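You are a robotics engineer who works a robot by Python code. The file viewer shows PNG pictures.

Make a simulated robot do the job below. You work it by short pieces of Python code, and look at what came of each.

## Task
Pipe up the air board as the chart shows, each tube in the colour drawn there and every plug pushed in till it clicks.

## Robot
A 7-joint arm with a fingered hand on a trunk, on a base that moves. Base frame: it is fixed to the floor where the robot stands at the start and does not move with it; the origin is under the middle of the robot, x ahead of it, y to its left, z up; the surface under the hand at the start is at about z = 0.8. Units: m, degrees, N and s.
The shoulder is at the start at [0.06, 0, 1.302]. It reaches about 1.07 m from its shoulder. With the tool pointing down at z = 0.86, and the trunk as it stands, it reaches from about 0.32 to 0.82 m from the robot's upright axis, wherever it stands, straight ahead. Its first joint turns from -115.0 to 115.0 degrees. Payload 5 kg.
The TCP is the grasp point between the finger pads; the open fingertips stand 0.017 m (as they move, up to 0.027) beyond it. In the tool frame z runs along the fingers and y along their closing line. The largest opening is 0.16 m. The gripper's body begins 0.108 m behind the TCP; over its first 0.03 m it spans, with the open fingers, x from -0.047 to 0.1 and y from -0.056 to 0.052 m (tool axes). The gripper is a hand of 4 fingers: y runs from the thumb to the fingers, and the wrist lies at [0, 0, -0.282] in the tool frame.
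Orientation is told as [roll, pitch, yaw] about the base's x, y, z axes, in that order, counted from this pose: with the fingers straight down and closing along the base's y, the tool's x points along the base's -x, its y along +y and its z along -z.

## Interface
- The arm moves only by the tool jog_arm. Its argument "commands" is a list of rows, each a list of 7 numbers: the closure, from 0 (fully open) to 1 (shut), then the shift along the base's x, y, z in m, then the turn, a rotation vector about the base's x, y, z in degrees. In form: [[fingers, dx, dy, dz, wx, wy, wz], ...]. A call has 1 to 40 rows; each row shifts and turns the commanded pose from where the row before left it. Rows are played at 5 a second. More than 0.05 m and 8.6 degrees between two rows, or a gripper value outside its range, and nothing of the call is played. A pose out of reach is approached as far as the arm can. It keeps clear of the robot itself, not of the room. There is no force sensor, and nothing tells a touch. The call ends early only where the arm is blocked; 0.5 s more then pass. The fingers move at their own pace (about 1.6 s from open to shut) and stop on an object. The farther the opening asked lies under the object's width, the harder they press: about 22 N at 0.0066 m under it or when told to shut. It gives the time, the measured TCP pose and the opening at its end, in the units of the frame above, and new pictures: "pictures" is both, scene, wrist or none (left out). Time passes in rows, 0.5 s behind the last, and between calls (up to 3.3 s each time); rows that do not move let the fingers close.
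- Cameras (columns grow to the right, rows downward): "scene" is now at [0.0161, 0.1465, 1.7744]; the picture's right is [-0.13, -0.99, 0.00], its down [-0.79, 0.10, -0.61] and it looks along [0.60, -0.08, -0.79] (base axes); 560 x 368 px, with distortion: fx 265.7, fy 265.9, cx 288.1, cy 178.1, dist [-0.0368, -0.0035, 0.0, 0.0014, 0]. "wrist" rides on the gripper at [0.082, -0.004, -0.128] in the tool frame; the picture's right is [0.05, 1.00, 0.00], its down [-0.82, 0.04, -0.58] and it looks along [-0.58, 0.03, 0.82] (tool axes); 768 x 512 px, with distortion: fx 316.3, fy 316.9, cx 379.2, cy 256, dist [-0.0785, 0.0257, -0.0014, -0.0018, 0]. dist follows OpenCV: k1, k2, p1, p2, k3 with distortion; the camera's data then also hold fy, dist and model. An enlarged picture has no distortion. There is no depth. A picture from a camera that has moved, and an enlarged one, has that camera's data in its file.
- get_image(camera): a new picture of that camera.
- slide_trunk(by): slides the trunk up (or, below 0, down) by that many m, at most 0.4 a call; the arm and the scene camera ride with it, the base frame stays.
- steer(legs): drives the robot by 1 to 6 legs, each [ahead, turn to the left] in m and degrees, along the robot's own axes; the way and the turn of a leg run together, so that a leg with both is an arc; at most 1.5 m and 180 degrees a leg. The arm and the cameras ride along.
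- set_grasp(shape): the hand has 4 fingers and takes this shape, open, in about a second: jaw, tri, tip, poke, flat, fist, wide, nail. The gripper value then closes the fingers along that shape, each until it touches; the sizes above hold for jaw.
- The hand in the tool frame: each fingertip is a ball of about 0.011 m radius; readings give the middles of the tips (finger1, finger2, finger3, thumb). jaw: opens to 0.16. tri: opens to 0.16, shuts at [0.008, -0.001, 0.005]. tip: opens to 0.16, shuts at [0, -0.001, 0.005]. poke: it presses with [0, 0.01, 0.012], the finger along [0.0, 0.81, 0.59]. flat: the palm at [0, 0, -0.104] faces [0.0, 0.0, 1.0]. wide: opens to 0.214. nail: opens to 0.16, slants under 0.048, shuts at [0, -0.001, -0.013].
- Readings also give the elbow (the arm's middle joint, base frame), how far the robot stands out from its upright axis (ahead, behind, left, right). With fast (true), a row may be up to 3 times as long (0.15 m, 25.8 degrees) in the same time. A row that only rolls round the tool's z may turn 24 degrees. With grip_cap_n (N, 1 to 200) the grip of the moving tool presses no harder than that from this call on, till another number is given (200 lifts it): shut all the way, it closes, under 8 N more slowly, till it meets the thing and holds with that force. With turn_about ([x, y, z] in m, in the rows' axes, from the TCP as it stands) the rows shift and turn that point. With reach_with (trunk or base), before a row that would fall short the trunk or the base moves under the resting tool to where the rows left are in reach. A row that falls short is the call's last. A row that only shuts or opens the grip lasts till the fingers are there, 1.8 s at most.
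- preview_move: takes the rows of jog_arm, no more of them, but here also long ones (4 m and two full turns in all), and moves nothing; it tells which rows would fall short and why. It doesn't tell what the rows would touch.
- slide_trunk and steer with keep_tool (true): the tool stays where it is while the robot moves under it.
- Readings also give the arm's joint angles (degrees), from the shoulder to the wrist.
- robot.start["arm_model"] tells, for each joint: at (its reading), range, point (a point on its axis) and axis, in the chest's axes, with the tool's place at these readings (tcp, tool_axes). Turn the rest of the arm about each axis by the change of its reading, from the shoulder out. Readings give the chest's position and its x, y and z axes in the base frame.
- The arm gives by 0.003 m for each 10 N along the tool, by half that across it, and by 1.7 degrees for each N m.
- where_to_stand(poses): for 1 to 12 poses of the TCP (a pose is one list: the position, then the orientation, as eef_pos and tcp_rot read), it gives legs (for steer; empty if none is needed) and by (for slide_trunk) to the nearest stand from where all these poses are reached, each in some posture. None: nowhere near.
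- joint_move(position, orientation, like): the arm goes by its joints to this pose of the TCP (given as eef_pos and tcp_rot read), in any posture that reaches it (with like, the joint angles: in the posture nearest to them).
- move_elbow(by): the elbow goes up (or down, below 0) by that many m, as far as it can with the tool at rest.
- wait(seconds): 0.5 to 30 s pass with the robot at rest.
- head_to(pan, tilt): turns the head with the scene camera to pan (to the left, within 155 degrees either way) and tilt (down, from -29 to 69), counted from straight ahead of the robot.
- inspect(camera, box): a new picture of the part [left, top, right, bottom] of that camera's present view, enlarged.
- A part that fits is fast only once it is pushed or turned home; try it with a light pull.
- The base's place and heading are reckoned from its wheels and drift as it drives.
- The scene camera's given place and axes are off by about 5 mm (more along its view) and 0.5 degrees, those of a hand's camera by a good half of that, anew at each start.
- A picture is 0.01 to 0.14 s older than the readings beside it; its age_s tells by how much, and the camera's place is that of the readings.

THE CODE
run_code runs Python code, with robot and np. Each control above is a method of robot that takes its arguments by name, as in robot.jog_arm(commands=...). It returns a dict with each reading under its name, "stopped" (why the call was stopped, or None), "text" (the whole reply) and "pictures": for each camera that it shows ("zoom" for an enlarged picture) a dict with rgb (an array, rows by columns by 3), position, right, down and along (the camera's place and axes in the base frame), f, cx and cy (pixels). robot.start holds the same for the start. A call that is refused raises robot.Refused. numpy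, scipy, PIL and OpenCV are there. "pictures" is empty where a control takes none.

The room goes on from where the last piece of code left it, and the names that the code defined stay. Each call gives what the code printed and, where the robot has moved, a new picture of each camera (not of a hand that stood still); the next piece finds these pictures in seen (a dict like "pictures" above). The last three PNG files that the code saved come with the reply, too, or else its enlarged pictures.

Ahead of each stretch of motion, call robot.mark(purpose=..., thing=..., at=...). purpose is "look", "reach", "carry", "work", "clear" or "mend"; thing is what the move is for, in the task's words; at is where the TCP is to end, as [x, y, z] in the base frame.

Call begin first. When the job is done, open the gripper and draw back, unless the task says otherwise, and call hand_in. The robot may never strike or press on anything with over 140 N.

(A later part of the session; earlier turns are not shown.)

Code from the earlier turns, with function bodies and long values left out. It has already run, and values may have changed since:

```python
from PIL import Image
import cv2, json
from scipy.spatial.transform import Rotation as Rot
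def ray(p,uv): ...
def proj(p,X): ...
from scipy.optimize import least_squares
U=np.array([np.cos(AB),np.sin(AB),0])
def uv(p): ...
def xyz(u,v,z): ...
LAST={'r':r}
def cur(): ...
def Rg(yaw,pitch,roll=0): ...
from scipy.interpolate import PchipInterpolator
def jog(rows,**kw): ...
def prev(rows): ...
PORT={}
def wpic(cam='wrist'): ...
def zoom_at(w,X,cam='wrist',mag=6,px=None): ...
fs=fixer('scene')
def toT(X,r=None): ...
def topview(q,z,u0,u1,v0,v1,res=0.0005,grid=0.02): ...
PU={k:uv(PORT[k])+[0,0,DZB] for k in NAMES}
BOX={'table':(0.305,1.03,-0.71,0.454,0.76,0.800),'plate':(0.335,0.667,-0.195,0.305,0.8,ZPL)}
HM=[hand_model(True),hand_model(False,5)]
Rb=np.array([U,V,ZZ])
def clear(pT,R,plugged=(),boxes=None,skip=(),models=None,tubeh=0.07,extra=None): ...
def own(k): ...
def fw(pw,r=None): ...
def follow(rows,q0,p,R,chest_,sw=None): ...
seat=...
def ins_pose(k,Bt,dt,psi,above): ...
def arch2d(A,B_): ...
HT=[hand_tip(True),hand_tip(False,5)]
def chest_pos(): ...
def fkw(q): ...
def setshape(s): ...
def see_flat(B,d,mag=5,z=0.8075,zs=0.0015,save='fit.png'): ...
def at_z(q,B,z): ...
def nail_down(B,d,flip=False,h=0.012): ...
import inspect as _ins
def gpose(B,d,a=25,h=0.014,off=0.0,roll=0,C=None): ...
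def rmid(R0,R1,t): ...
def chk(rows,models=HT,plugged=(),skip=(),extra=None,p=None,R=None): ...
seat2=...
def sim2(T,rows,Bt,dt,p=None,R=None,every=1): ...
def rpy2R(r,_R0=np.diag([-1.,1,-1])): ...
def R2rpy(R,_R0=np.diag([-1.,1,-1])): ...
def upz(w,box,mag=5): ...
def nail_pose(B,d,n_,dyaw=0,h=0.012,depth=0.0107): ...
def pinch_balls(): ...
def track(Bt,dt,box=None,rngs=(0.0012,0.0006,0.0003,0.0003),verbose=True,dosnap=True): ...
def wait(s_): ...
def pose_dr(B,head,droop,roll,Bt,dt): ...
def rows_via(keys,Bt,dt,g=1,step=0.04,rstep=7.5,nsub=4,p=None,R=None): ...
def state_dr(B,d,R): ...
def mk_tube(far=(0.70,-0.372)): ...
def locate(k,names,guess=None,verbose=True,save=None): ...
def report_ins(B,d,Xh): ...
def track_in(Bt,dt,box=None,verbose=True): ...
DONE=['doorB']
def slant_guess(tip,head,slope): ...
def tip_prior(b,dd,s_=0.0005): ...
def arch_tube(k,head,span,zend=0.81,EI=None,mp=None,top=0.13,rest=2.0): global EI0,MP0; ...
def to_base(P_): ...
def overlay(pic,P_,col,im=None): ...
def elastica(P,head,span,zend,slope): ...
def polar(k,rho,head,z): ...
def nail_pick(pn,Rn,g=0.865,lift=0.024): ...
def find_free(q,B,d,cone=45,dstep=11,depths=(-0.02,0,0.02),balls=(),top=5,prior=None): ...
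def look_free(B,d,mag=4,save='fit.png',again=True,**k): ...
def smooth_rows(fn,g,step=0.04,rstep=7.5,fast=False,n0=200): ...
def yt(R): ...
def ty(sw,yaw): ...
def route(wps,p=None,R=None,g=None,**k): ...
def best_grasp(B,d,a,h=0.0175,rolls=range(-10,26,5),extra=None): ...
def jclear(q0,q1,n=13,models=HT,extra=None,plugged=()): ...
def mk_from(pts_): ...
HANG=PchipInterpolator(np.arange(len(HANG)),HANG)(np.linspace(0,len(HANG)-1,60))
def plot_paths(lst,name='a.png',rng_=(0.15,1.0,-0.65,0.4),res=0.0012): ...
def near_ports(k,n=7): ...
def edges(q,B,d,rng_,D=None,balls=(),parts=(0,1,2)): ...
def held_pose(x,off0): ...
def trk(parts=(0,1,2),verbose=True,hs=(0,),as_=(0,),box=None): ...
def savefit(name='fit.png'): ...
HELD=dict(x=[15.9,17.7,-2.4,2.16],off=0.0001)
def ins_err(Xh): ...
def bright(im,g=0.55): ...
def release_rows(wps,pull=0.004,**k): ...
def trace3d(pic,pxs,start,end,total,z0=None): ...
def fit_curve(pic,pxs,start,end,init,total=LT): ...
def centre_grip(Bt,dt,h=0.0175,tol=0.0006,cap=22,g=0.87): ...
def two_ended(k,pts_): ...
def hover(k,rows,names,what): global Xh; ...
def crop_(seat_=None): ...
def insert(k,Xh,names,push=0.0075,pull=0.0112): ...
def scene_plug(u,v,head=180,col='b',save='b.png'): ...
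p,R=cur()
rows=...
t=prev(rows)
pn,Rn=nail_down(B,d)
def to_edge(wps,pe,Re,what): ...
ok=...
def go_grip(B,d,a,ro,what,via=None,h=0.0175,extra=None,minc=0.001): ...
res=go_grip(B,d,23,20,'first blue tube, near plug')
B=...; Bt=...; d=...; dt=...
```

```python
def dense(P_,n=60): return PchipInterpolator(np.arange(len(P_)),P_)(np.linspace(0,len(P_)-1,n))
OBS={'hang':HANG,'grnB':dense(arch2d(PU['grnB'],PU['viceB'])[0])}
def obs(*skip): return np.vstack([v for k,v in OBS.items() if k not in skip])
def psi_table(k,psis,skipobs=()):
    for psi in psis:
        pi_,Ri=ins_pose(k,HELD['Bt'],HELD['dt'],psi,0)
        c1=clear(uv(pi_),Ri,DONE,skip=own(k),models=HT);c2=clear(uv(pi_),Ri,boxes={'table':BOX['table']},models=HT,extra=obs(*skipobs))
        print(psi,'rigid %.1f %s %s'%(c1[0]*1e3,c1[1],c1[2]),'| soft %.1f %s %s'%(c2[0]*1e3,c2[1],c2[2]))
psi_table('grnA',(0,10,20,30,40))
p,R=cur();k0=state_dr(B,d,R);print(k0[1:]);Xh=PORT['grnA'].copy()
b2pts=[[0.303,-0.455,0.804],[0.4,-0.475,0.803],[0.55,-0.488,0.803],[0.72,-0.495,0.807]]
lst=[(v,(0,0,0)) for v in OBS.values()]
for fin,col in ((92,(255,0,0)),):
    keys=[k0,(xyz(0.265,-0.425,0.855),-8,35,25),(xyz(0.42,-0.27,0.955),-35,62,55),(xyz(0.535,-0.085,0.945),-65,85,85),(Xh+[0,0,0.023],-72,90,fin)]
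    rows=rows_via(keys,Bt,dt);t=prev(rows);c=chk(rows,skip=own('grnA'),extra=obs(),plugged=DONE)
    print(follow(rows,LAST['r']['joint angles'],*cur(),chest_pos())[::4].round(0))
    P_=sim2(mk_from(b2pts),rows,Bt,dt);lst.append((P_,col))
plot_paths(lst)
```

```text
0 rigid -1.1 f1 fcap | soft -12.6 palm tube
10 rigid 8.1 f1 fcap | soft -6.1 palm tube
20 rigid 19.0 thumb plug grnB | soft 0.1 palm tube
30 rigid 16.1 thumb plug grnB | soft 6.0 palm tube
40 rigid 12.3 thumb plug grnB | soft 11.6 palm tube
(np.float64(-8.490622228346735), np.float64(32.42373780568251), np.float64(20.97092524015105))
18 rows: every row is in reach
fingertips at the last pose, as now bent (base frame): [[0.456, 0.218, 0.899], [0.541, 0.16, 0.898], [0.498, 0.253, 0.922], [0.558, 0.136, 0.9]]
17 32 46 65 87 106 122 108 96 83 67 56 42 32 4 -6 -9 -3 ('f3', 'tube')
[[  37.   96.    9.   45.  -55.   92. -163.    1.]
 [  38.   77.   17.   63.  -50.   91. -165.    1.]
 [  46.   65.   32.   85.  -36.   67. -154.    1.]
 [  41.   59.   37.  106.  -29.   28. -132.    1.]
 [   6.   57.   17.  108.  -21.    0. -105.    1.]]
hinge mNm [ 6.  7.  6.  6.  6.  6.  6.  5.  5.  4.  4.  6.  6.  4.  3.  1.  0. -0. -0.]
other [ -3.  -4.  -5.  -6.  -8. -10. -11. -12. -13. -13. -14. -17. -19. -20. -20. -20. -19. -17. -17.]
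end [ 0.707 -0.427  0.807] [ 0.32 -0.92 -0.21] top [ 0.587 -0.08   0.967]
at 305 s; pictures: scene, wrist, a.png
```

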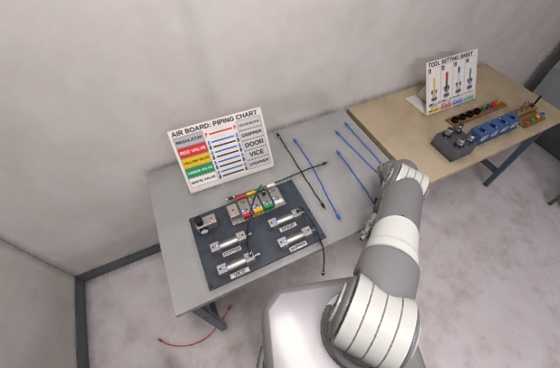

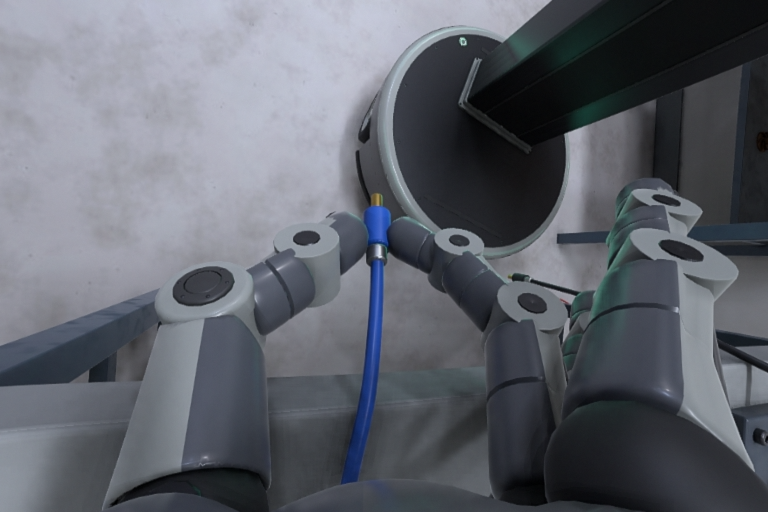

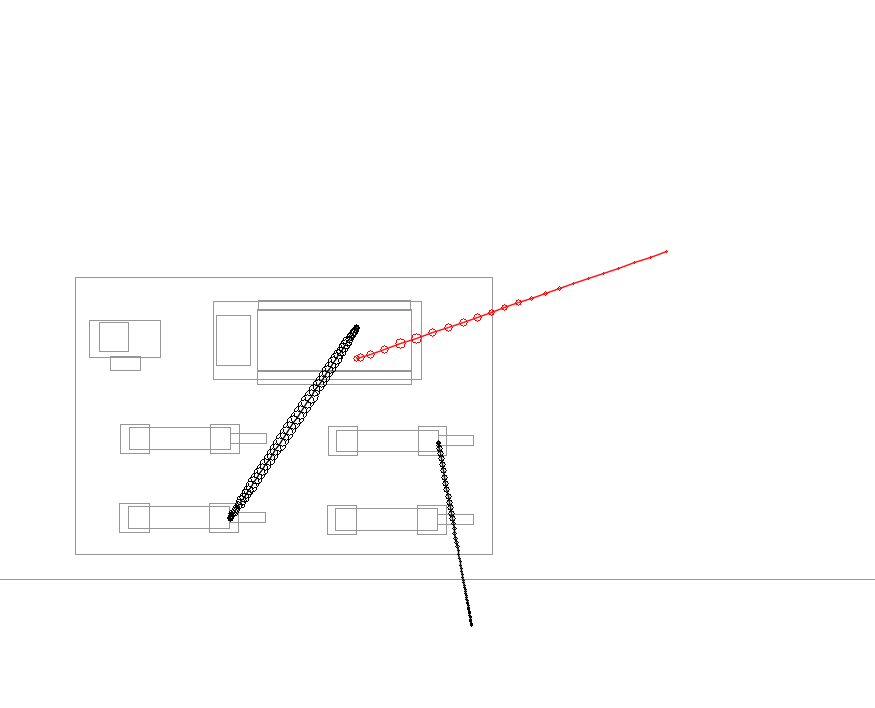

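```python
keys=[k0,(xyz(0.265,-0.425,0.855),-8,35,25),(xyz(0.43,-0.27,0.955),-35,62,58),(xyz(0.535,-0.09,0.93),-65,85,92),(Xh+[0,0,0.023],-72,90,97)]
rows=rows_via(keys,Bt,dt);t=prev(rows);c=chk(rows,skip=own('grnA'),extra=obs(),plugged=DONE);c=chk(rows,skip=own('grnA'),plugged=DONE)
if 'every row' in t and c>0.005:
    names=['whtA','yelA','doorA','whtB','redA','yelB','gripA']
    good=hover('grnA',rows,names,'blue plug to green valve port A');print(good)
    if good: ok,Xh=insert('grnA',Xh,names[:5]);print(ok)
```

```text
18 rows: every row is in reach
fingertips at the last pose, as now bent (base frame): [[0.45, 0.21, 0.899], [0.54, 0.159, 0.898], [0.49, 0.248, 0.922], [0.56, 0.137, 0.9]]
18 32 46 63 85 103 120 113 101 89 71 56 40 39 29 8 -1 0 ('f3', 'tube')
18 32 46 63 85 103 120 134 116 96 79 61 40 39 59 57 29 20 ('thumb', 'table')
t 309.2 stop None uvz [ 0.5675 -0.0276  0.9027] rot [1.5, -20.9, 42.7] open 0.0105 q [6.9, 60.4, 18.0, 105.0, -27.0, 1.3, -106.4] chest [-0.0765, 0.0006, 1.3621]
t 309.2 sc 52 n [34, 38, 23] h 15.21 a 22.0 skew -1.8 y 0.81
seen [('grnA', np.float64(3.61)), ('whtA', np.float64(3.64)), ('yelA', np.float64(3.52)), ('doorA', np.float64(3.52)), ('whtB', np.float64(3.6)), ('redA', np.float64(3.59))] shift [ 1.02  0.01 -0.1 ] rot [-0.01 -0.1  -0.09] sd [0.13 0.13 0.19] chi 34.2
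tip-hole fwd 1.00 left 1.66 up 9.78 | tilt pin fwd -1.1 left -0.3 | gap 22.68
True
t 310.3 stop None uvz [ 0.5661 -0.0306  0.8945] rot [1.5, -20.8, 42.7] open 0.0105 q [6.8, 61.5, 17.6, 104.4, -27.1, 0.9, -106.4] chest [-0.0763, 0.0005, 1.3621]
t 310.3 sc 58 n [34, 38, 22] h 15.12 a 22.5 skew -1.8 y 0.77
tip-hole fwd -0.62 left -0.07 up 2.29 | tilt pin fwd -1.7 left -0.3 | gap 15.19
t 311.2 stop None uvz [ 0.5669 -0.0299  0.8896] rot [1.5, -20.8, 42.7] open 0.0105 q [6.5, 62.3, 17.4, 103.8, -27.2, 0.7, -106.3] chest [-0.0765, 0.0005, 1.3621]
t 311.2 sc 40 n [38, 24] h 15.31 a 23.0 skew -1.3 y 0.89
tip-hole fwd 0.22 left -0.05 up -3.59 | tilt pin fwd -2.1 left 0.3 | gap 9.31
t 312.7 stop None uvz [ 0.566  -0.0295  0.8795] rot [1.4, -21.3, 42.7] open 0.011 q [6.1, 63.8, 16.8, 102.9, -27.2, -0.6, -105.9] chest [-0.0786, -0.0, 1.3618]
t 312.7 sc 35 n [33, 19] h 14.26 a 22.5 skew -1.3 y 1.39
tip-hole fwd -0.03 left -0.00 up -13.09 | tilt pin fwd -1.2 left 0.1 | gap -0.19
t 313.7 stop None uvz [ 0.5658 -0.0293  0.8796] rot [1.5, -20.7, 42.5] open 0.0099 q [6.2, 63.3, 16.9, 103.3, -27.3, -0.1, -105.8] chest [-0.076, 0.0016, 1.363]
t 313.7 sc 36 n [37, 23] h 15.25 a 21.3 skew -1.6 y 0.97
tip-hole fwd -0.22 left -0.05 up -12.81 | tilt pin fwd -0.6 left -0.1 | gap 0.09
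pull: plug moved 0.28 mm, hand rose 1.31 mm
True
at 314 s; pictures: scene, wrist, fit.png
```

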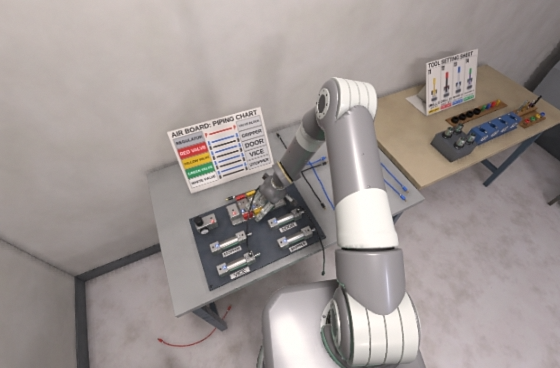

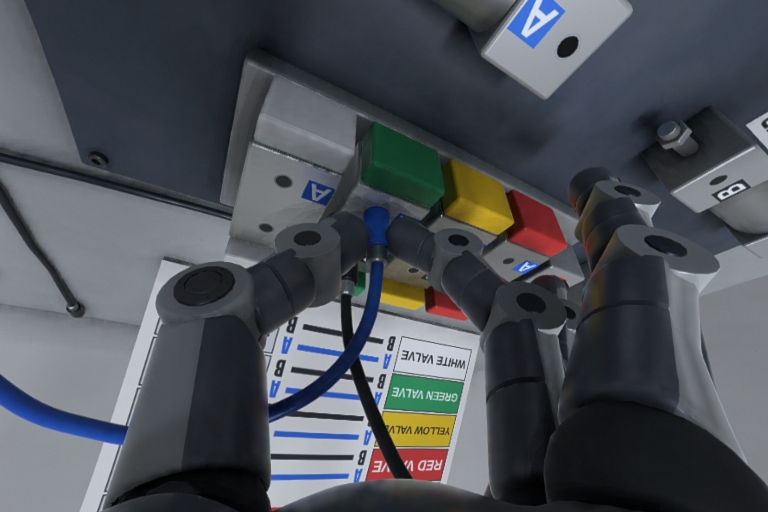

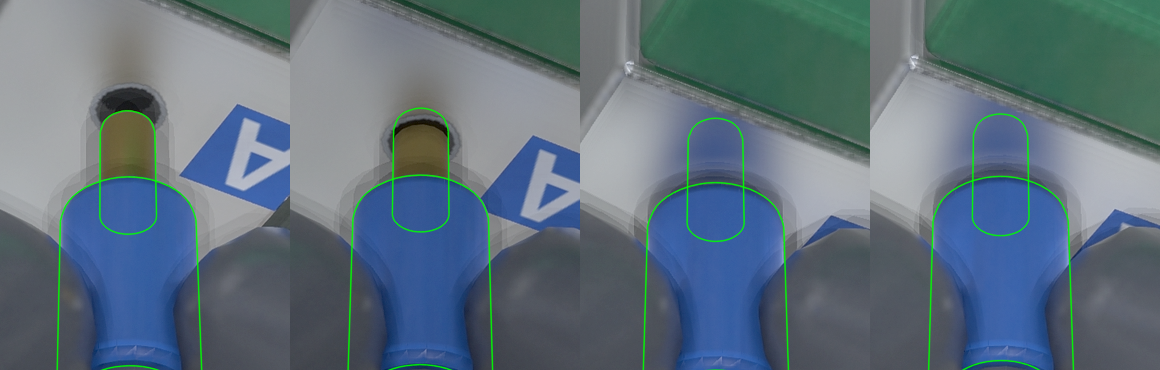

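```python
ws=fs(wpic('scene'));qs=fs(zoom_at(ws,xyz(0.66,-0.3,0.85),cam='scene',mag=4))
T=arch_tube('grnA',-71,0.42,top=0.11);TP=T.pts()
Image.fromarray(cv2.resize(overlay(qs,TP,(0,255,0)),None,fx=1.6,fy=1.6)).save('b.png')
w=fw(wpic());Image.fromarray(overlay(w,TP,(0,255,0))).save('a.png')
P=PU['grnA'];print(np.c_[np.hypot(*(TP[:,:2]-P[:2]).T),TP[:,2]].round(3).T)
```

```text
[[0.    0.002 0.01  0.023 0.039 0.058 0.079 0.1   0.12  0.14  0.159 0.176 0.193 0.21  0.226 0.242 0.259 0.276 0.293 0.311 0.33  0.349 0.368]
 [0.891 0.912 0.931 0.948 0.961 0.969 0.973 0.972 0.968 0.961 0.952 0.941 0.929 0.916 0.903 0.89  0.877 0.865 0.853 0.843 0.833 0.825 0.817]]
at 314 s; pictures: b.png, a.png
```

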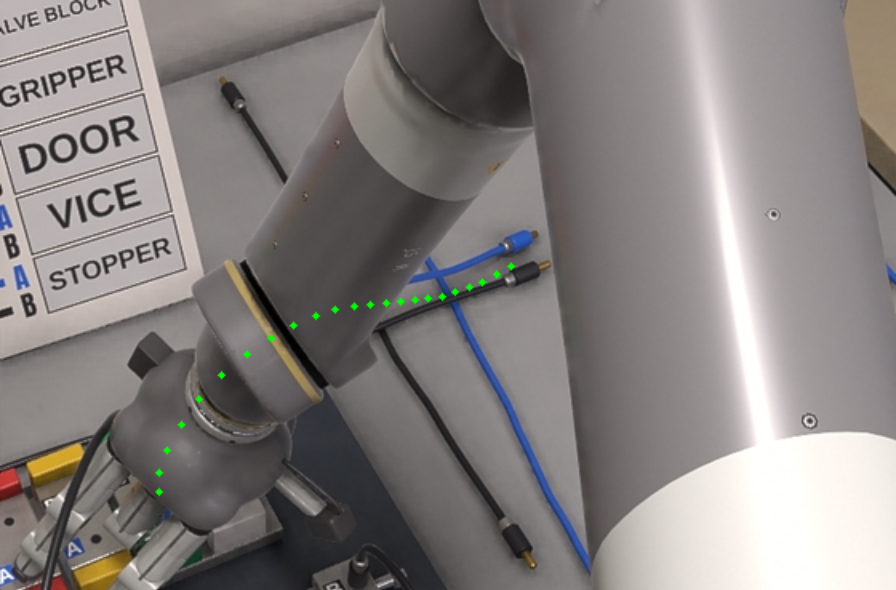

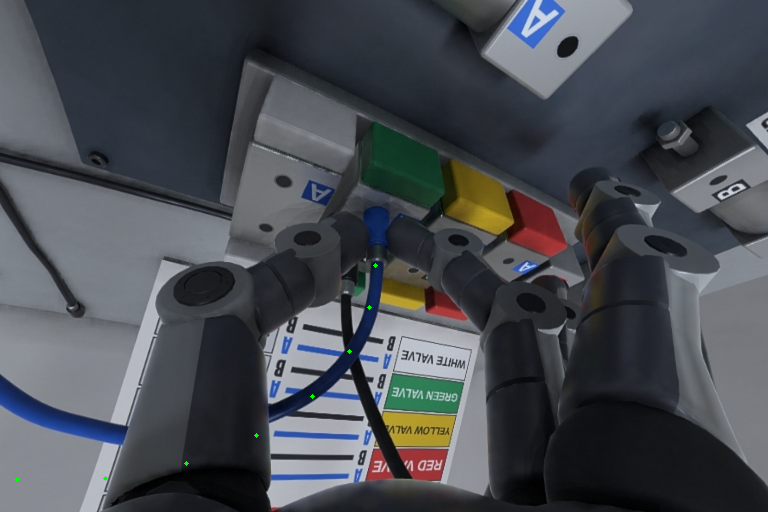

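```python
T=arch_tube('grnA',-68,0.41,top=0.10);TP=T.pts();TP[3:-3,2]-=0.008;OBS['free']=dense(TP)
for psi in (75,65):
    pr=polar('grnA',0.215,-68,0.866);Rr=Rg(psi+18,-5)
    rows,pc=release_rows([(xyz(0.535,-0.075,0.945),Rg(55,-15),0.7),(xyz(0.585,-0.19,0.985),Rg(psi+10,-8),0.58),(pr+[0,0,0.085],Rr,0.58),(pr,Rr,0.62)])
    t=prev(rows);chk(rows,extra=obs(),plugged=DONE,p=pc,R=cur()[1]);print(follow(rows,LAST['r']['joint angles'],*cur(),chest_pos())[::3].round(0))
    if 'every row' in t: break
```

```text
14 rows: would fall short: row 10, 11, 14 (row 10: joint 7 at its end (1 is at the shoulder); short by 0.005 m and 1.0 degrees; another posture of the arm reaches the last pose; with reach_with the robot looks for a place from which the rows are in reach)
fingertips at the last pose, as now bent (base frame): [[0.596, -0.05, 0.857], [0.677, -0.016, 0.859], [0.593, 0.01, 0.864], [0.707, -0.015, 0.862]]
-2 5 18 19 38 45 38 45 49 43 35 8 -11 -8 ('thumb', 'tube')
[[   6.   64.   17.  103.  -27.   -0. -106.    1.]
 [  16.   57.   24.  107.  -37.   13. -117.    1.]
 [  27.   59.   34.   97.  -47.   38. -149.    1.]
 [  32.   78.   55.   71.  -77.   70. -172.    0.]
 [  27.   94.   61.   52.  -90.   75. -172.    0.]]
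13 rows: every row is in reach
fingertips at the last pose, as now bent (base frame): [[0.592, -0.033, 0.857], [0.677, -0.014, 0.859], [0.599, 0.026, 0.864], [0.707, -0.018, 0.862]]
-2 5 18 20 42 44 40 52 46 34 11 -11 -11 ('thumb', 'tube')
[[   6.   64.   17.  103.  -27.   -0. -106.    1.]
 [  16.   57.   24.  107.  -38.   14. -118.    1.]
 [  27.   60.   34.   93.  -46.   41. -150.    1.]
 [  25.   78.   45.   62.  -66.   67. -172.    0.]
 [  25.   92.   53.   52.  -80.   68. -172.    0.]]
at 314 s; pictures: scene, wrist
```

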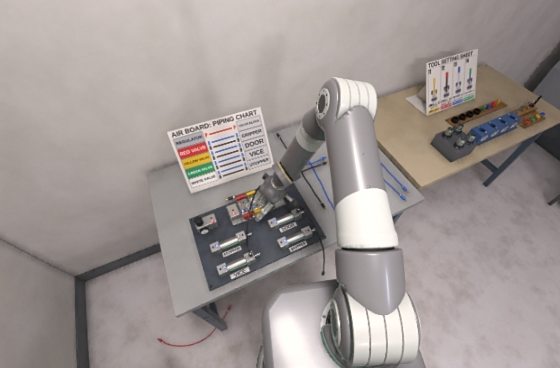

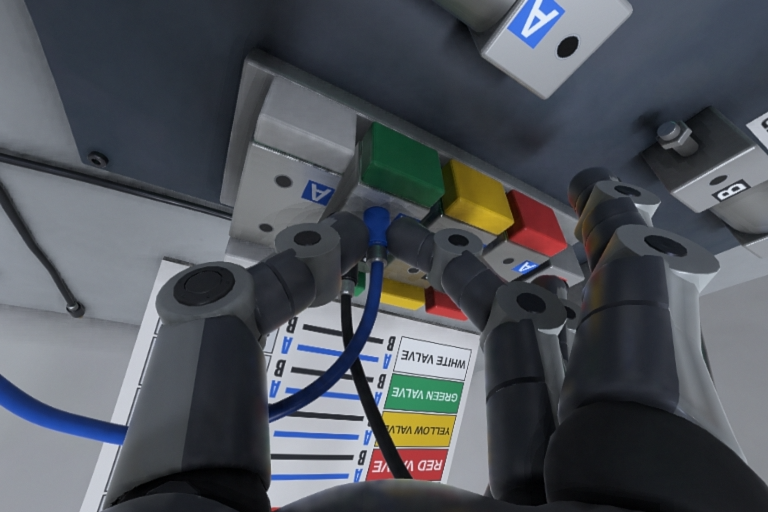

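```python
psi=60;Rr=Rg(psi+18,-5)
rows,pc=release_rows([(xyz(0.535,-0.075,0.945),Rg(53,-15),0.7),(xyz(0.585,-0.19,0.985),Rg(psi+10,-8),0.55),(pr+[0,0,0.085],Rr,0.55),(pr,Rr,0.6)])
t=prev(rows)
if 'every row' in t:
    robot.mark(purpose='reach',thing='blue tube from green A, to swing its free end',at=list(map(float,pr)))
    r=jog(rows,grip_cap_n=22)
```

```text
13 rows: every row is in reach
fingertips at the last pose, as now bent (base frame): [[0.59, -0.025, 0.857], [0.677, -0.013, 0.859], [0.603, 0.034, 0.864], [0.706, -0.019, 0.862]]
t 317.6 stop None uvz [ 0.6512 -0.2295  0.8646] rot [0.1, -5.5, 78.1] open 0.062 q [17.9, 84.5, 31.9, 52.6, -50.9, 58.4, -173.6] chest [-0.0758, 0.0014, 1.3594]
at 318 s; pictures: scene, wrist
```

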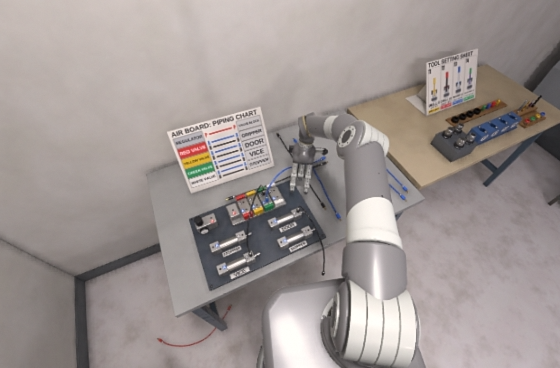

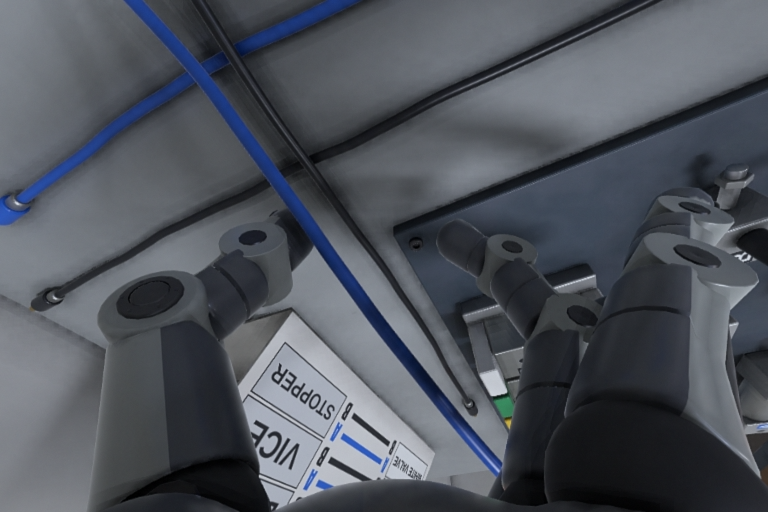

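```python
OBS.pop('free')
pe=polar('grnA',0.285,-192,0.875)
wps=[(polar('grnA',0.225,-75,0.93),Rg(76,-3),1),(polar('grnA',0.24,-105,1.01),Rg(66,0),1),(polar('grnA',0.25,-145,1.03),Rg(45,0),1),(polar('grnA',0.265,-178,0.975),Rg(24,0),1),(pe,Rg(17,0),1)]
rows=[[1,0,0,0,0,0,0]]+route(wps,g=1,step=0.045,rstep=8);t=prev(rows);c=chk(rows,extra=obs(),plugged=DONE)
print(follow(rows,LAST['r']['joint angles'],*cur(),chest_pos())[::3].round(0))
if 'every row' in t and c>0:
    robot.mark(purpose='carry',thing='free end of the blue green-A tube, to hang over the front edge',at=list(map(float,pe)))
    r=jog(rows,grip_cap_n=10)
```

```text
18 rows: every row is in reach
fingertips at the last pose, as now bent (base frame): [[0.201, 0.231, 0.89], [0.254, 0.16, 0.87], [0.259, 0.246, 0.887], [0.279, 0.078, 0.872]]
38 56 65 65 73 81 85 84 93 103 107 103 100 77 59 47 39 33 ('f3', 'viceB')
[[  20.   86.   36.   53.  -57.   60. -172.    0.]
 [  25.   71.   35.   71.  -57.   59. -164.    1.]
 [  34.   54.   34.   96.  -55.   50. -147.    1.]
 [  37.   40.   33.  121.  -52.   36. -121.    1.]
 [  19.   34.   21.  137.  -53.   18.  -80.    1.]
 [ -25.   45.   -7.  140.  -47.   -8.  -39.    1.]]
t 324.0 stop None uvz [0.2895 0.0335 0.8772] rot [-0.3, 0.5, 16.8] open 0.0001 q [-31.0, 55.0, -7.0, 135.4, -26.9, -12.8, -47.0] chest [-0.0758, 0.0015, 1.362]
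at 324 s; pictures: scene, wrist
```

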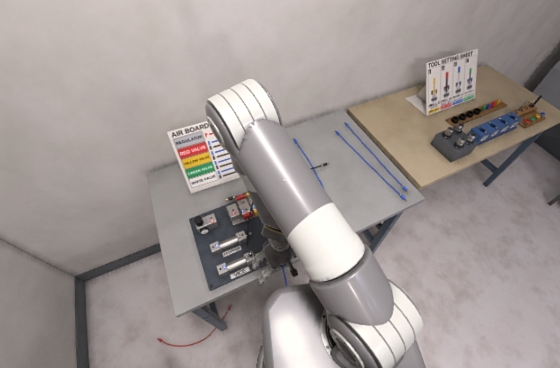

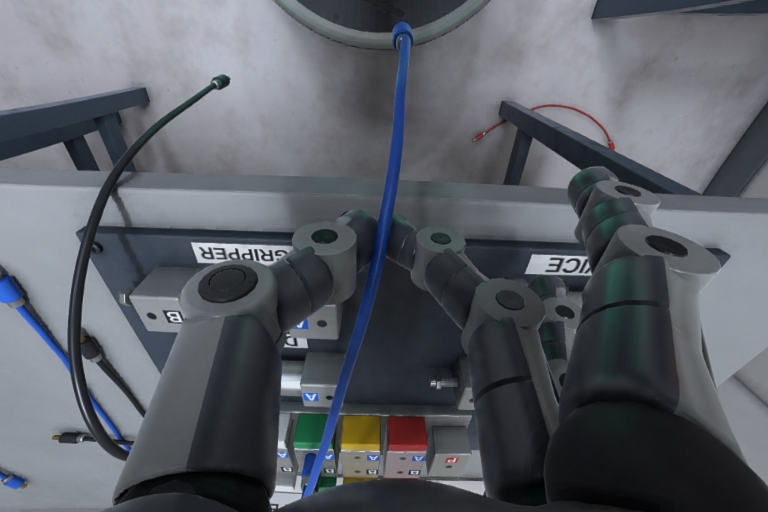

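```python
pv=xyz(0.235,0.04,0.79)
rows=[[0.6,0,0,0,0,0,0]]*2+route([(xyz(0.255,0.037,0.85),Rg(18,-2),0.6),(pv,Rg(19,-5),0.65)],g=0.6,step=0.03);t=prev(rows);c=chk(rows,plugged=DONE)
if 'every row' in t and c>0.005:
    robot.mark(purpose='reach',thing='free plug of the blue green-A tube',at=list(map(float,xyz(0.25,0.04,0.69))))
    r=jog(rows,grip_cap_n=12);wait(0.5)
    dd=xyz(-np.cos(np.radians(68)),0,-np.sin(np.radians(68)))
    B,d,q,s=look_free(xyz(0.245,0.045,0.67),dd,mag=5,cone=22,depths=(-0.025,0,0.025))
    for a in (22,26,30): ro=best_grasp(B,d,a,extra=HANG)
```

```text
7 rows: every row is in reach
fingertips at the last pose, as now bent (base frame): [[0.153, 0.19, 0.781], [0.21, 0.117, 0.781], [0.21, 0.209, 0.787], [0.216, 0.1, 0.784]]
35 35 44 42 31 29 30 ('f3', 'table')
t 327.8 stop None uvz [0.2359 0.0378 0.7894] rot [-0.2, -5.3, 19.2] open 0.0553 q [-43.0, 75.1, -11.0, 135.2, -4.1, -41.5, -45.3] chest [-0.0755, 0.0006, 1.3616]
score 96 B [0.241  0.0369 0.6651] yaw 8.7 droop 72.3
a 22 [(np.float64(1.4), -10), (np.float64(2.3), -5), (np.float64(8.2), 0), (np.float64(15.0), 5), (np.float64(21.6), 10), (np.float64(21.8), 15), (np.float64(19.2), 20), (np.float64(16.4), 25)]
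a 26 [(np.float64(1.5), -10), (np.float64(7.1), -5), (np.float64(13.5), 0), (np.float64(19.7), 5), (np.float64(26.6), 10), (np.float64(31.0), 15), (np.float64(28.3), 20), (np.float64(25.3), 25)]
a 30 [(np.float64(6.1), -10), (np.float64(12.0), -5), (np.float64(17.8), 0), (np.float64(24.7), 5), (np.float64(31.3), 10), (np.float64(35.7), 15), (np.float64(37.4), 20), (np.float64(34.2), 25)]
at 328 s; pictures: scene, wrist, fit.png
```

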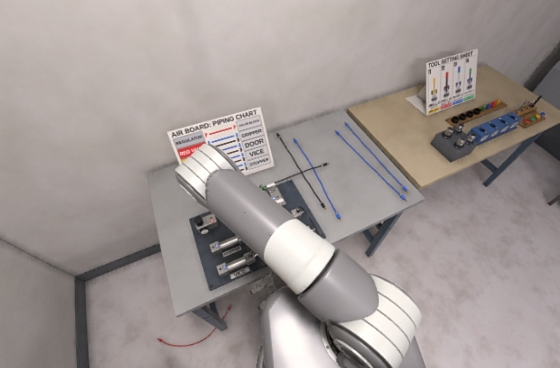

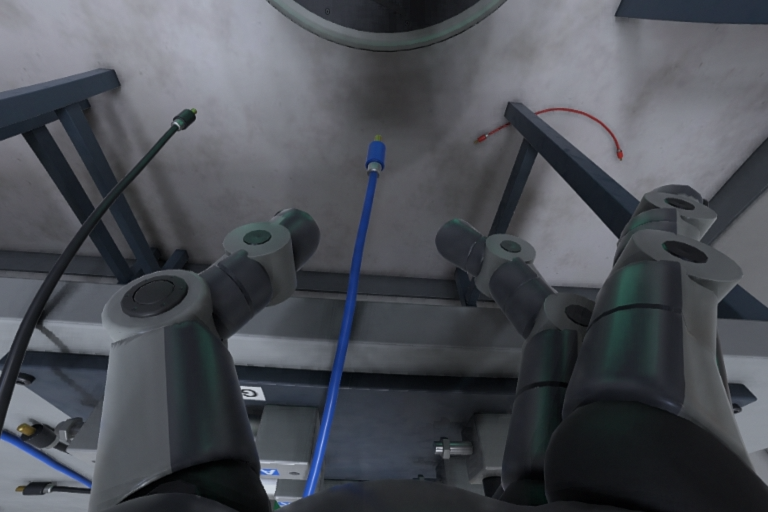

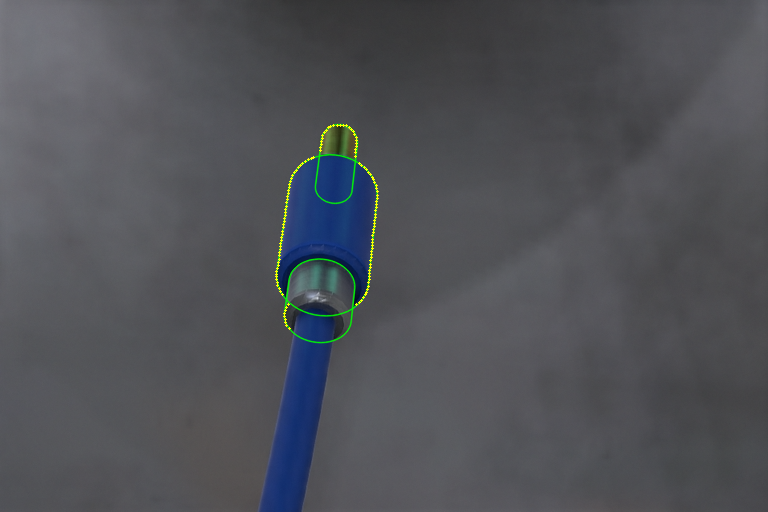

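```python
res=go_grip(B,d,22,10,'free plug of the blue green-A tube',via=lambda pg,Rgp:[(pg-0.035*Rgp[:,2]+0.004*Rgp[:,0],Rgp,0.8)],h=0.018,extra=HANG)
if res:
    B,d=res;Bt,dt=HELD['Bt'],HELD['dt'];psi_table('viceA',(-30,-15,0,15))
    p,R=cur();k0=state_dr(B,d,R);print(k0[1:]);Xh=PORT['viceA'].copy()
    keys=[k0,(xyz(0.24,0.045,0.82),-12,62,10),(xyz(0.305,0.085,0.975),-22,62,18),(xyz(0.345,0.19,0.985),-42,72,35),(xyz(0.375,0.24,0.92),-55,87,48),(Xh+[0,0,0.023],-55,90,50)]
    rows=rows_via(keys,Bt,dt);t=prev(rows);c=chk(rows,skip=own('viceA'),extra=obs(),plugged=DONE)
    print(follow(rows,LAST['r']['joint angles'],*cur(),chest_pos())[::3].round(0))
    P_=sim2(two_ended('grnA',[[0.303,0.03,0.805],[0.42,0.005,0.88],[0.52,-0.02,0.935]]),rows,Bt,dt)
```

```text
5 rows: every row is in reach
fingertips at the last pose, as now bent (base frame): [[0.154, 0.214, 0.701], [0.209, 0.148, 0.682], [0.209, 0.237, 0.711], [0.233, 0.073, 0.68]]
29 27 27 23 21 ('f3', 'table')
[-37.  90.  -9. 120.  -7. -42. -44.   1.]
t 329.9 stop None uvz [0.2454 0.0378 0.6873] rot [3.4, -4.3, 17.6] open 0.0296 q [-36.9, 89.4, -9.0, 119.7, -7.8, -41.6, -44.1] chest [-0.0758, 0.001, 1.3616]
no pin seen
t 329.9 sc 122 a 21.8 skew -0.4 h 17.75 off 1.17 y -1.10 open 0.0296
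t 330.7 stop None uvz [0.2433 0.036  0.6879] rot [3.3, -4.4, 17.6] open 0.0216 q [-36.7, 89.5, -9.1, 119.8, -7.8, -41.9, -44.1] chest [-0.0758, 0.001, 1.3616]
t 330.7 sc 95 a 21.5 skew -0.6 h 17.58 off 0.40 y -0.15 open 0.0216
t 332.1 stop None uvz [0.2434 0.0359 0.6879] rot [3.3, -4.4, 17.6] open 0.0108 q [-36.7, 89.5, -9.1, 119.8, -7.8, -41.9, -44.1] chest [-0.0758, 0.001, 1.3616]
t 332.1 sc 77 n [34, 45, 25] h 16.44 a 22.4 skew -2.2 y 1.09
-30 rigid 42.9 thumb plate | soft 49.3 f1 table
-15 rigid 42.9 thumb plate | soft 49.3 f1 table
0 rigid 42.9 thumb plate | soft 47.5 thumb tube
15 rigid 39.5 thumb plug viceB | soft 41.2 thumb tube
(np.float64(-3.1207789111485864), np.float64(71.94894380888422), np.float64(3.846628342888447))
16 rows: every row is in reach
fingertips at the last pose, as now bent (base frame): [[0.226, 0.452, 0.89], [0.279, 0.364, 0.888], [0.28, 0.463, 0.913], [0.285, 0.334, 0.89]]
17 13 13 25 58 62 57 56 66 62 55 63 67 63 57 53 ('f3', 'table')
[[-35.  86.  -9. 122. -11. -39. -44.   1.]
 [-24.  65.  -4. 133. -33. -20. -41.   1.]
 [ -7.  46.  12. 139. -48.  -0. -39.   1.]
 [  2.  39.  29. 138. -46.  10. -37.   1.]
 [-63.  40. -14. 136. -18. -15. -19.   1.]
 [-83.  60. -24. 126.  -2. -20. -18.   1.]]
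hinge mNm [4. 2. 1. 1. 1. 2. 2. 2. 3. 4. 5. 7. 7. 7. 7. 6. 6.]
other [-1. -1. -0. -0. -0. -0. -1. -1. -1. -2. -3. -4. -5. -6. -6. -6. -6.]
end [ 0.569 -0.028  0.861] [ 0. -0. -1.] top [0.465 0.125 1.02 ]
at 332 s; pictures: scene, wrist, fit.png
```

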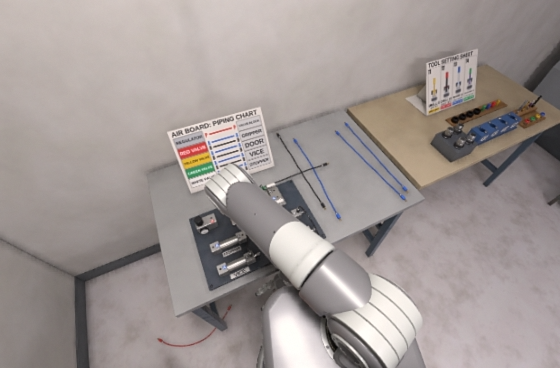

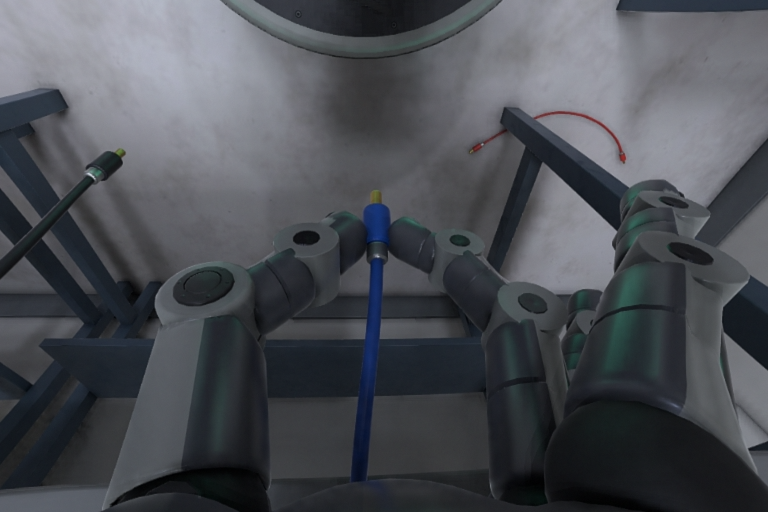

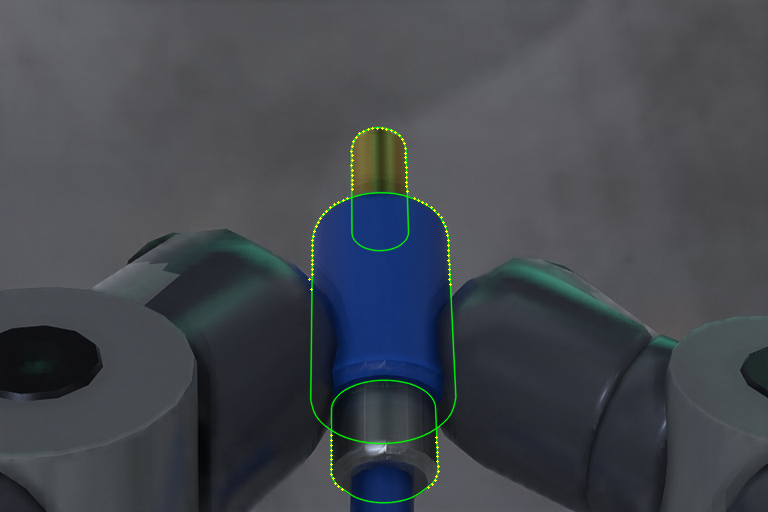

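```python
keys=[k0,(xyz(0.24,0.045,0.82),-12,62,10),(xyz(0.305,0.085,0.975),-22,62,20),(xyz(0.345,0.19,0.985),-42,72,42),(xyz(0.375,0.24,0.92),-55,87,60),(Xh+[0,0,0.023],-55,90,63)]
rows=rows_via(keys,Bt,dt);t=prev(rows);c=chk(rows,skip=own('viceA'),extra=obs(),plugged=DONE)
if 'every row' in t and c>0.005:
    names=['stopA','stopB','reg','P','gripA','doorA','redA']
    good=hover('viceA',rows,names,'free blue plug to VICE port A');print(good)
```

```text
16 rows: every row is in reach
fingertips at the last pose, as now bent (base frame): [[0.204, 0.437, 0.89], [0.276, 0.363, 0.888], [0.255, 0.46, 0.913], [0.289, 0.335, 0.889]]
17 13 13 25 58 62 58 58 69 60 53 59 58 55 50 47 ('f3', 'table')
t 336.4 stop None uvz [0.3751 0.2468 0.8932] rot [2.2, -22.6, 25.2] open 0.0101 q [-64.8, 56.2, -9.1, 127.8, 15.7, -27.4, -56.3] chest [-0.0753, 0.0011, 1.362]
t 336.4 sc 56 n [34, 45, 20] h 16.67 a 23.6 skew -2.1 y 1.18
seen [('viceA', np.float64(3.54)), ('stopB', np.float64(3.5)), ('reg', np.float64(3.46))] shift [-0.67 -0.55  0.72] rot [-0.01 -0.09 -0.09] sd [0.43 0.23 0.49] chi 3.8
tip-hole fwd 0.12 left 1.66 up 8.19 | tilt pin fwd -1.0 left -0.0 | gap 21.09
True
at 342 s; pictures: scene, wrist, fit.png
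```

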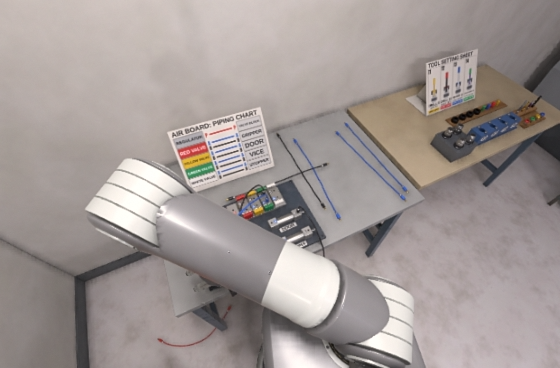

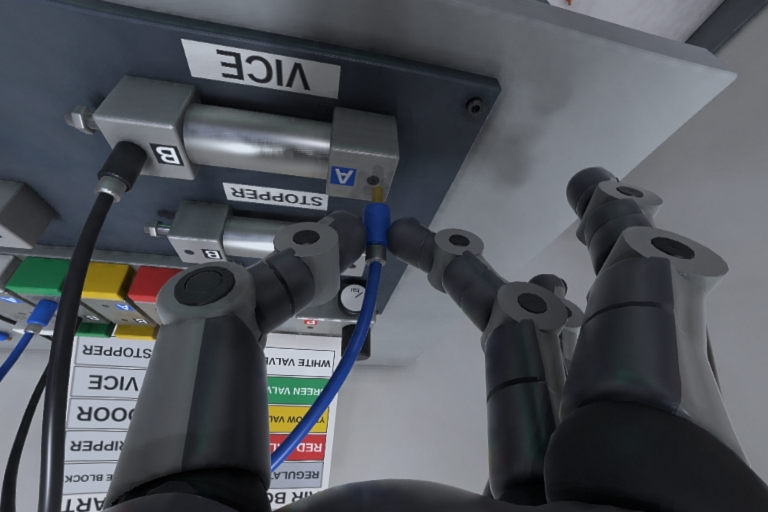

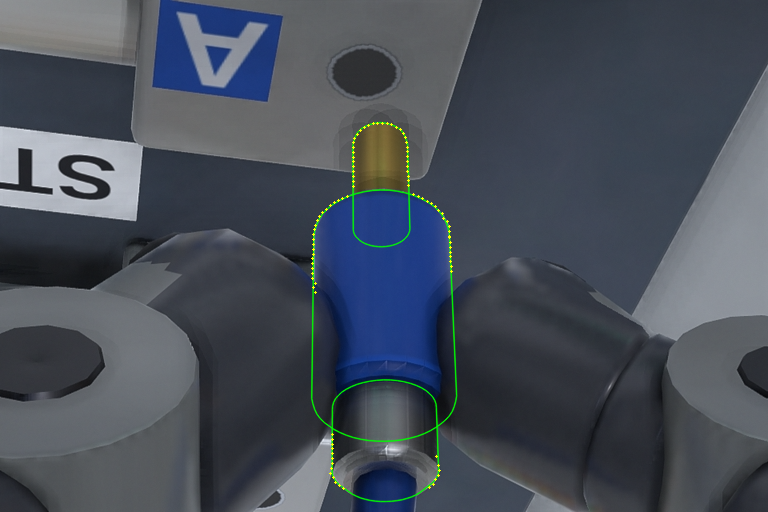

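```python
def raycast(o,rs):
    """uvz origin and directions against the board's boxes: distance, and whether a flat top was hit"""
    ks=list(BOX);lo=np.array([BOX[k][0::2] for k in ks],float);hi=np.array([BOX[k][1::2] for k in ks],float)
    with np.errstate(divide='ignore',invalid='ignore'):
        t1=(lo[None]-o)/rs[:,None];t2=(hi[None]-o)/rs[:,None]
    tn=np.minimum(t1,t2);tf=np.maximum(t1,t2).min(2);ax=tn.argmax(2);tn=tn.max(2);tn[(tn>tf)|(tn<0)]=np.inf
    j=tn.argmin(1);i=np.arange(len(rs));good=np.array([not any(s in ks[a] for s in('bar','rod','knob','gauge','table')) for a in j])
    return tn[i,j],good&np.isfinite(tn[i,j])
def handmask():
    m=np.full((512,768),255,np.uint8)
    cv2.fillPoly(m,[np.array([[90,512],[135,275],[200,245],[255,215],[320,198],[355,180],[400,180],[425,208],[500,220],[555,255],[552,175],[610,155],[680,180],[735,250],[725,330],[768,480],[768,512]])],0);return m
def make_ref(k,Xh):
    w=fw(wpic());g=cv2.cvtColor(bright(w['rgb'],0.7),cv2.COLOR_RGB2GRAY);pts=cv2.goodFeaturesToTrack(g,250,0.01,8,mask=handmask(),blockSize=5).reshape(-1,2)
    o=w['position'];rs=np.array([ray(w,c)[1] for c in pts]);sh=Xh-PORT[k];t_,ok=raycast(Rb@(o-sh),rs@Rb.T)
    X=o+rs*np.where(ok,t_,0)[:,None];ok&=np.linalg.norm(X-Xh,axis=1)<0.2
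    return dict(g=g,pts=pts[ok].astype(np.float32),X=X[ok]-Xh,Xh=Xh)
def reloc(ref,Xh,verbose=True):
    w=fw(wpic());g=cv2.cvtColor(bright(w['rgb'],0.7),cv2.COLOR_RGB2GRAY);pr=proj(w,Xh+ref['X']).astype(np.float32)
    p1,st,er=cv2.calcOpticalFlowPyrLK(ref['g'],g,ref['pts'],pr.copy(),winSize=(15,15),maxLevel=1,flags=cv2.OPTFLOW_USE_INITIAL_FLOW,criteria=(3,40,0.005))
    m=handmask();ok=(st.ravel()==1)&(er.ravel()<12)&(p1[:,0]>8)&(p1[:,0]<759)&(p1[:,1]>8)&(p1[:,1]<503);ok[ok]&=m[p1[ok,1].astype(int),p1[ok,0].astype(int)]>0
    if ok.sum()<10: print('few features');return None
    def f(x): return np.r_[(proj(w,Xh+x[:3]*1e-3+Rot.from_rotvec(x[3:]*0.01).apply(ref['X'][ok]))-p1[ok]).ravel()/0.3,x[:3]/3,x[3:]*0.01/np.radians(0.15)]
    s=least_squares(f,np.zeros(6),loss='soft_l1');s=least_squares(f,s.x,loss='cauchy');res=np.linalg.norm(s.fun[:-6].reshape(-1,2),axis=1)*0.3
    if verbose: print('  tracked %d, within 0.6 px %d, shift'%(ok.sum(),(res<0.6).sum()),s.x[:3].round(2))
    return Xh+s.x[:3]*1e-3 if (res<0.6).sum()>=8 else None
src=_ins.getsource(insert).replace("X2=locate(k,nb,Xh,verbose=False);","X2=reloc(ref,Xh);").replace("ims=[];nb=[j for j in names if j!=k]","ims=[];ref=make_ref(k,Xh);print('features',len(ref['X']))").replace("def insert(k,Xh,names,","def insert(k,Xh,names=None,")
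exec(src);INS_SRC=src
B,d=trk();Xh=locate('viceA',names,Xh);report_ins(B,d,Xh)
ok,Xh=insert('viceA',Xh);print(ok)
```

```text
t 336.4 sc 42 n [28, 45, 23] h 16.10 a 31.0 skew -0.0 y 0.72
seen [('viceA', np.float64(3.52)), ('stopB', np.float64(3.48)), ('redA', np.float64(3.35))] shift [-0.7  -0.58  0.78] rot [-0.03  0.01 -0.08] sd [0.52 0.28 0.59] chi 13.7
tip-hole fwd -3.50 left 2.56 up 9.10 | tilt pin fwd -8.2 left 2.7 | gap 21.85
features 74
t 350.3 stop None uvz [0.3738 0.2457 0.8855] rot [0.0, -30.7, 26.6] open 0.0 q [-73.1, 61.1, -12.3, 129.5, 27.5, -39.9, -53.3] chest [-0.0749, 0.001, 1.362]
  tracked 56, within 0.6 px 35, shift [-1.01  0.99 -1.87]
t 350.3 sc 3 n [0, 8, 2] h 16.23 a 31.3 skew -2.8 y 0.64
tip-hole fwd -0.24 left -2.56 up 3.33 | tilt pin fwd -0.6 left -2.8 | gap 16.21
t 351.0 stop None uvz [0.3733 0.2469 0.8855] rot [-0.2, -30.8, 26.5] open 0.0 q [-73.5, 61.3, -12.3, 129.2, 27.9, -39.6, -53.4] chest [-0.0753, 0.0013, 1.362]
  tracked 41, within 0.6 px 15, shift [-0.39 -1.53  1.5 ]
t 351.0 sc 1 n [0, 2, 2] h 17.50 a 33.2 skew -1.6 y 0.89
tip-hole fwd -0.52 left 0.66 up 0.59 | tilt pin fwd -2.3 left -1.8 | gap 13.47
t 351.9 stop None uvz [0.3754 0.2475 0.8795] rot [-0.1, -30.8, 26.5] open 0.0 q [-73.3, 62.1, -12.1, 128.7, 28.0, -40.1, -53.1] chest [-0.0754, 0.0014, 1.362]
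  tracked 56, within 0.6 px 26, shift [ 1.17  1.35 -1.29]
t 351.9 sc 3 n [6, 1] h 17.50 a 56.8 skew -2.1 y 0.22
tip-hole fwd -12.03 left -0.68 up -0.78 | tilt pin fwd -26.0 left -2.3 | gap 10.80
did not enter
False
at 352 s; pictures: scene, wrist, fit.png
```

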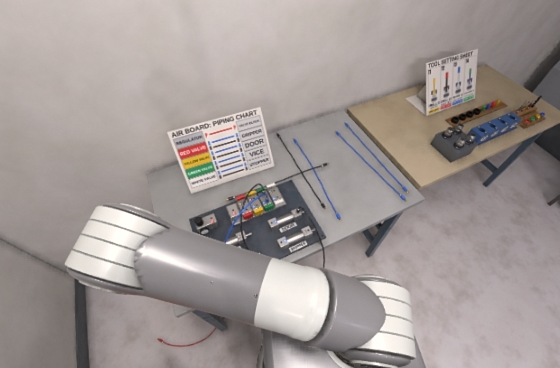

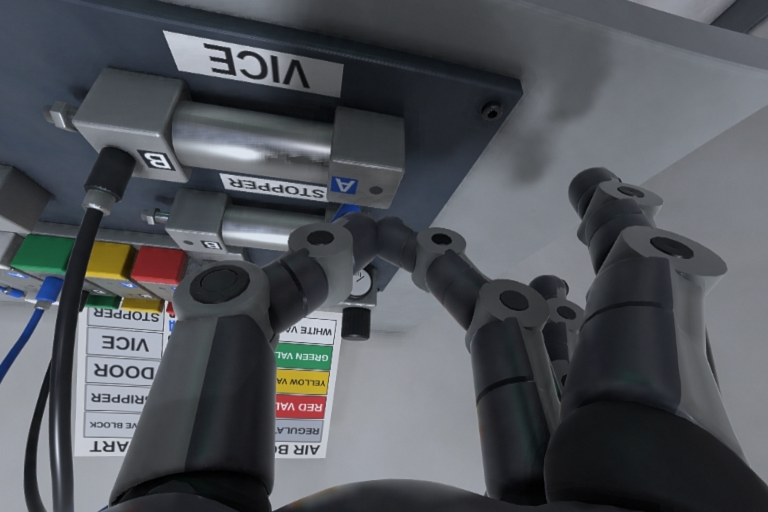

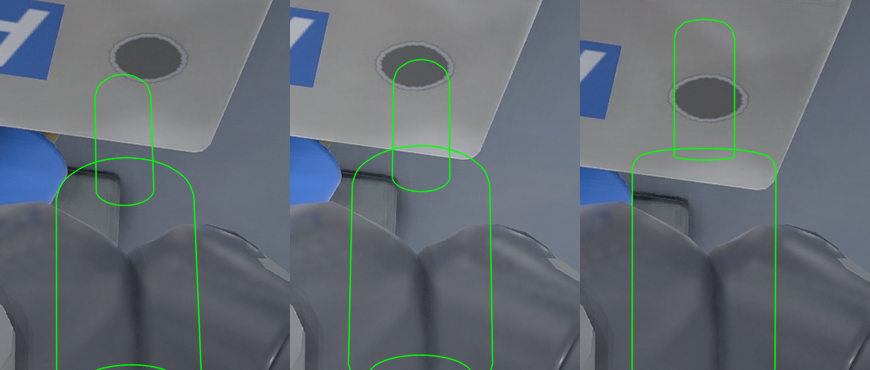

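```python
z=robot.inspect(camera='scene',box=[180,160,340,265])['pictures']['zoom'];Image.fromarray(cv2.resize(z['rgb'],None,fx=1.7,fy=1.7,interpolation=cv2.INTER_CUBIC)).save('b.png');qs=fs(z)
z=robot.inspect(camera='wrist',box=[280,160,440,267])['pictures']['zoom'];Image.fromarray(bright(z['rgb'],0.7)).save('a.png');q=fw(z)
print(np.array(LAST['r']['fingertips']), HELD['off'])
```

```text
[[ 0.0297  0.0947  0.0039]
 [ 0.      0.0056  0.0061]
 [-0.0298  0.0951  0.0042]
 [ 0.0005 -0.011   0.0024]] 0.0007034268487897889
at 352 s; pictures: b.png, a.png
```

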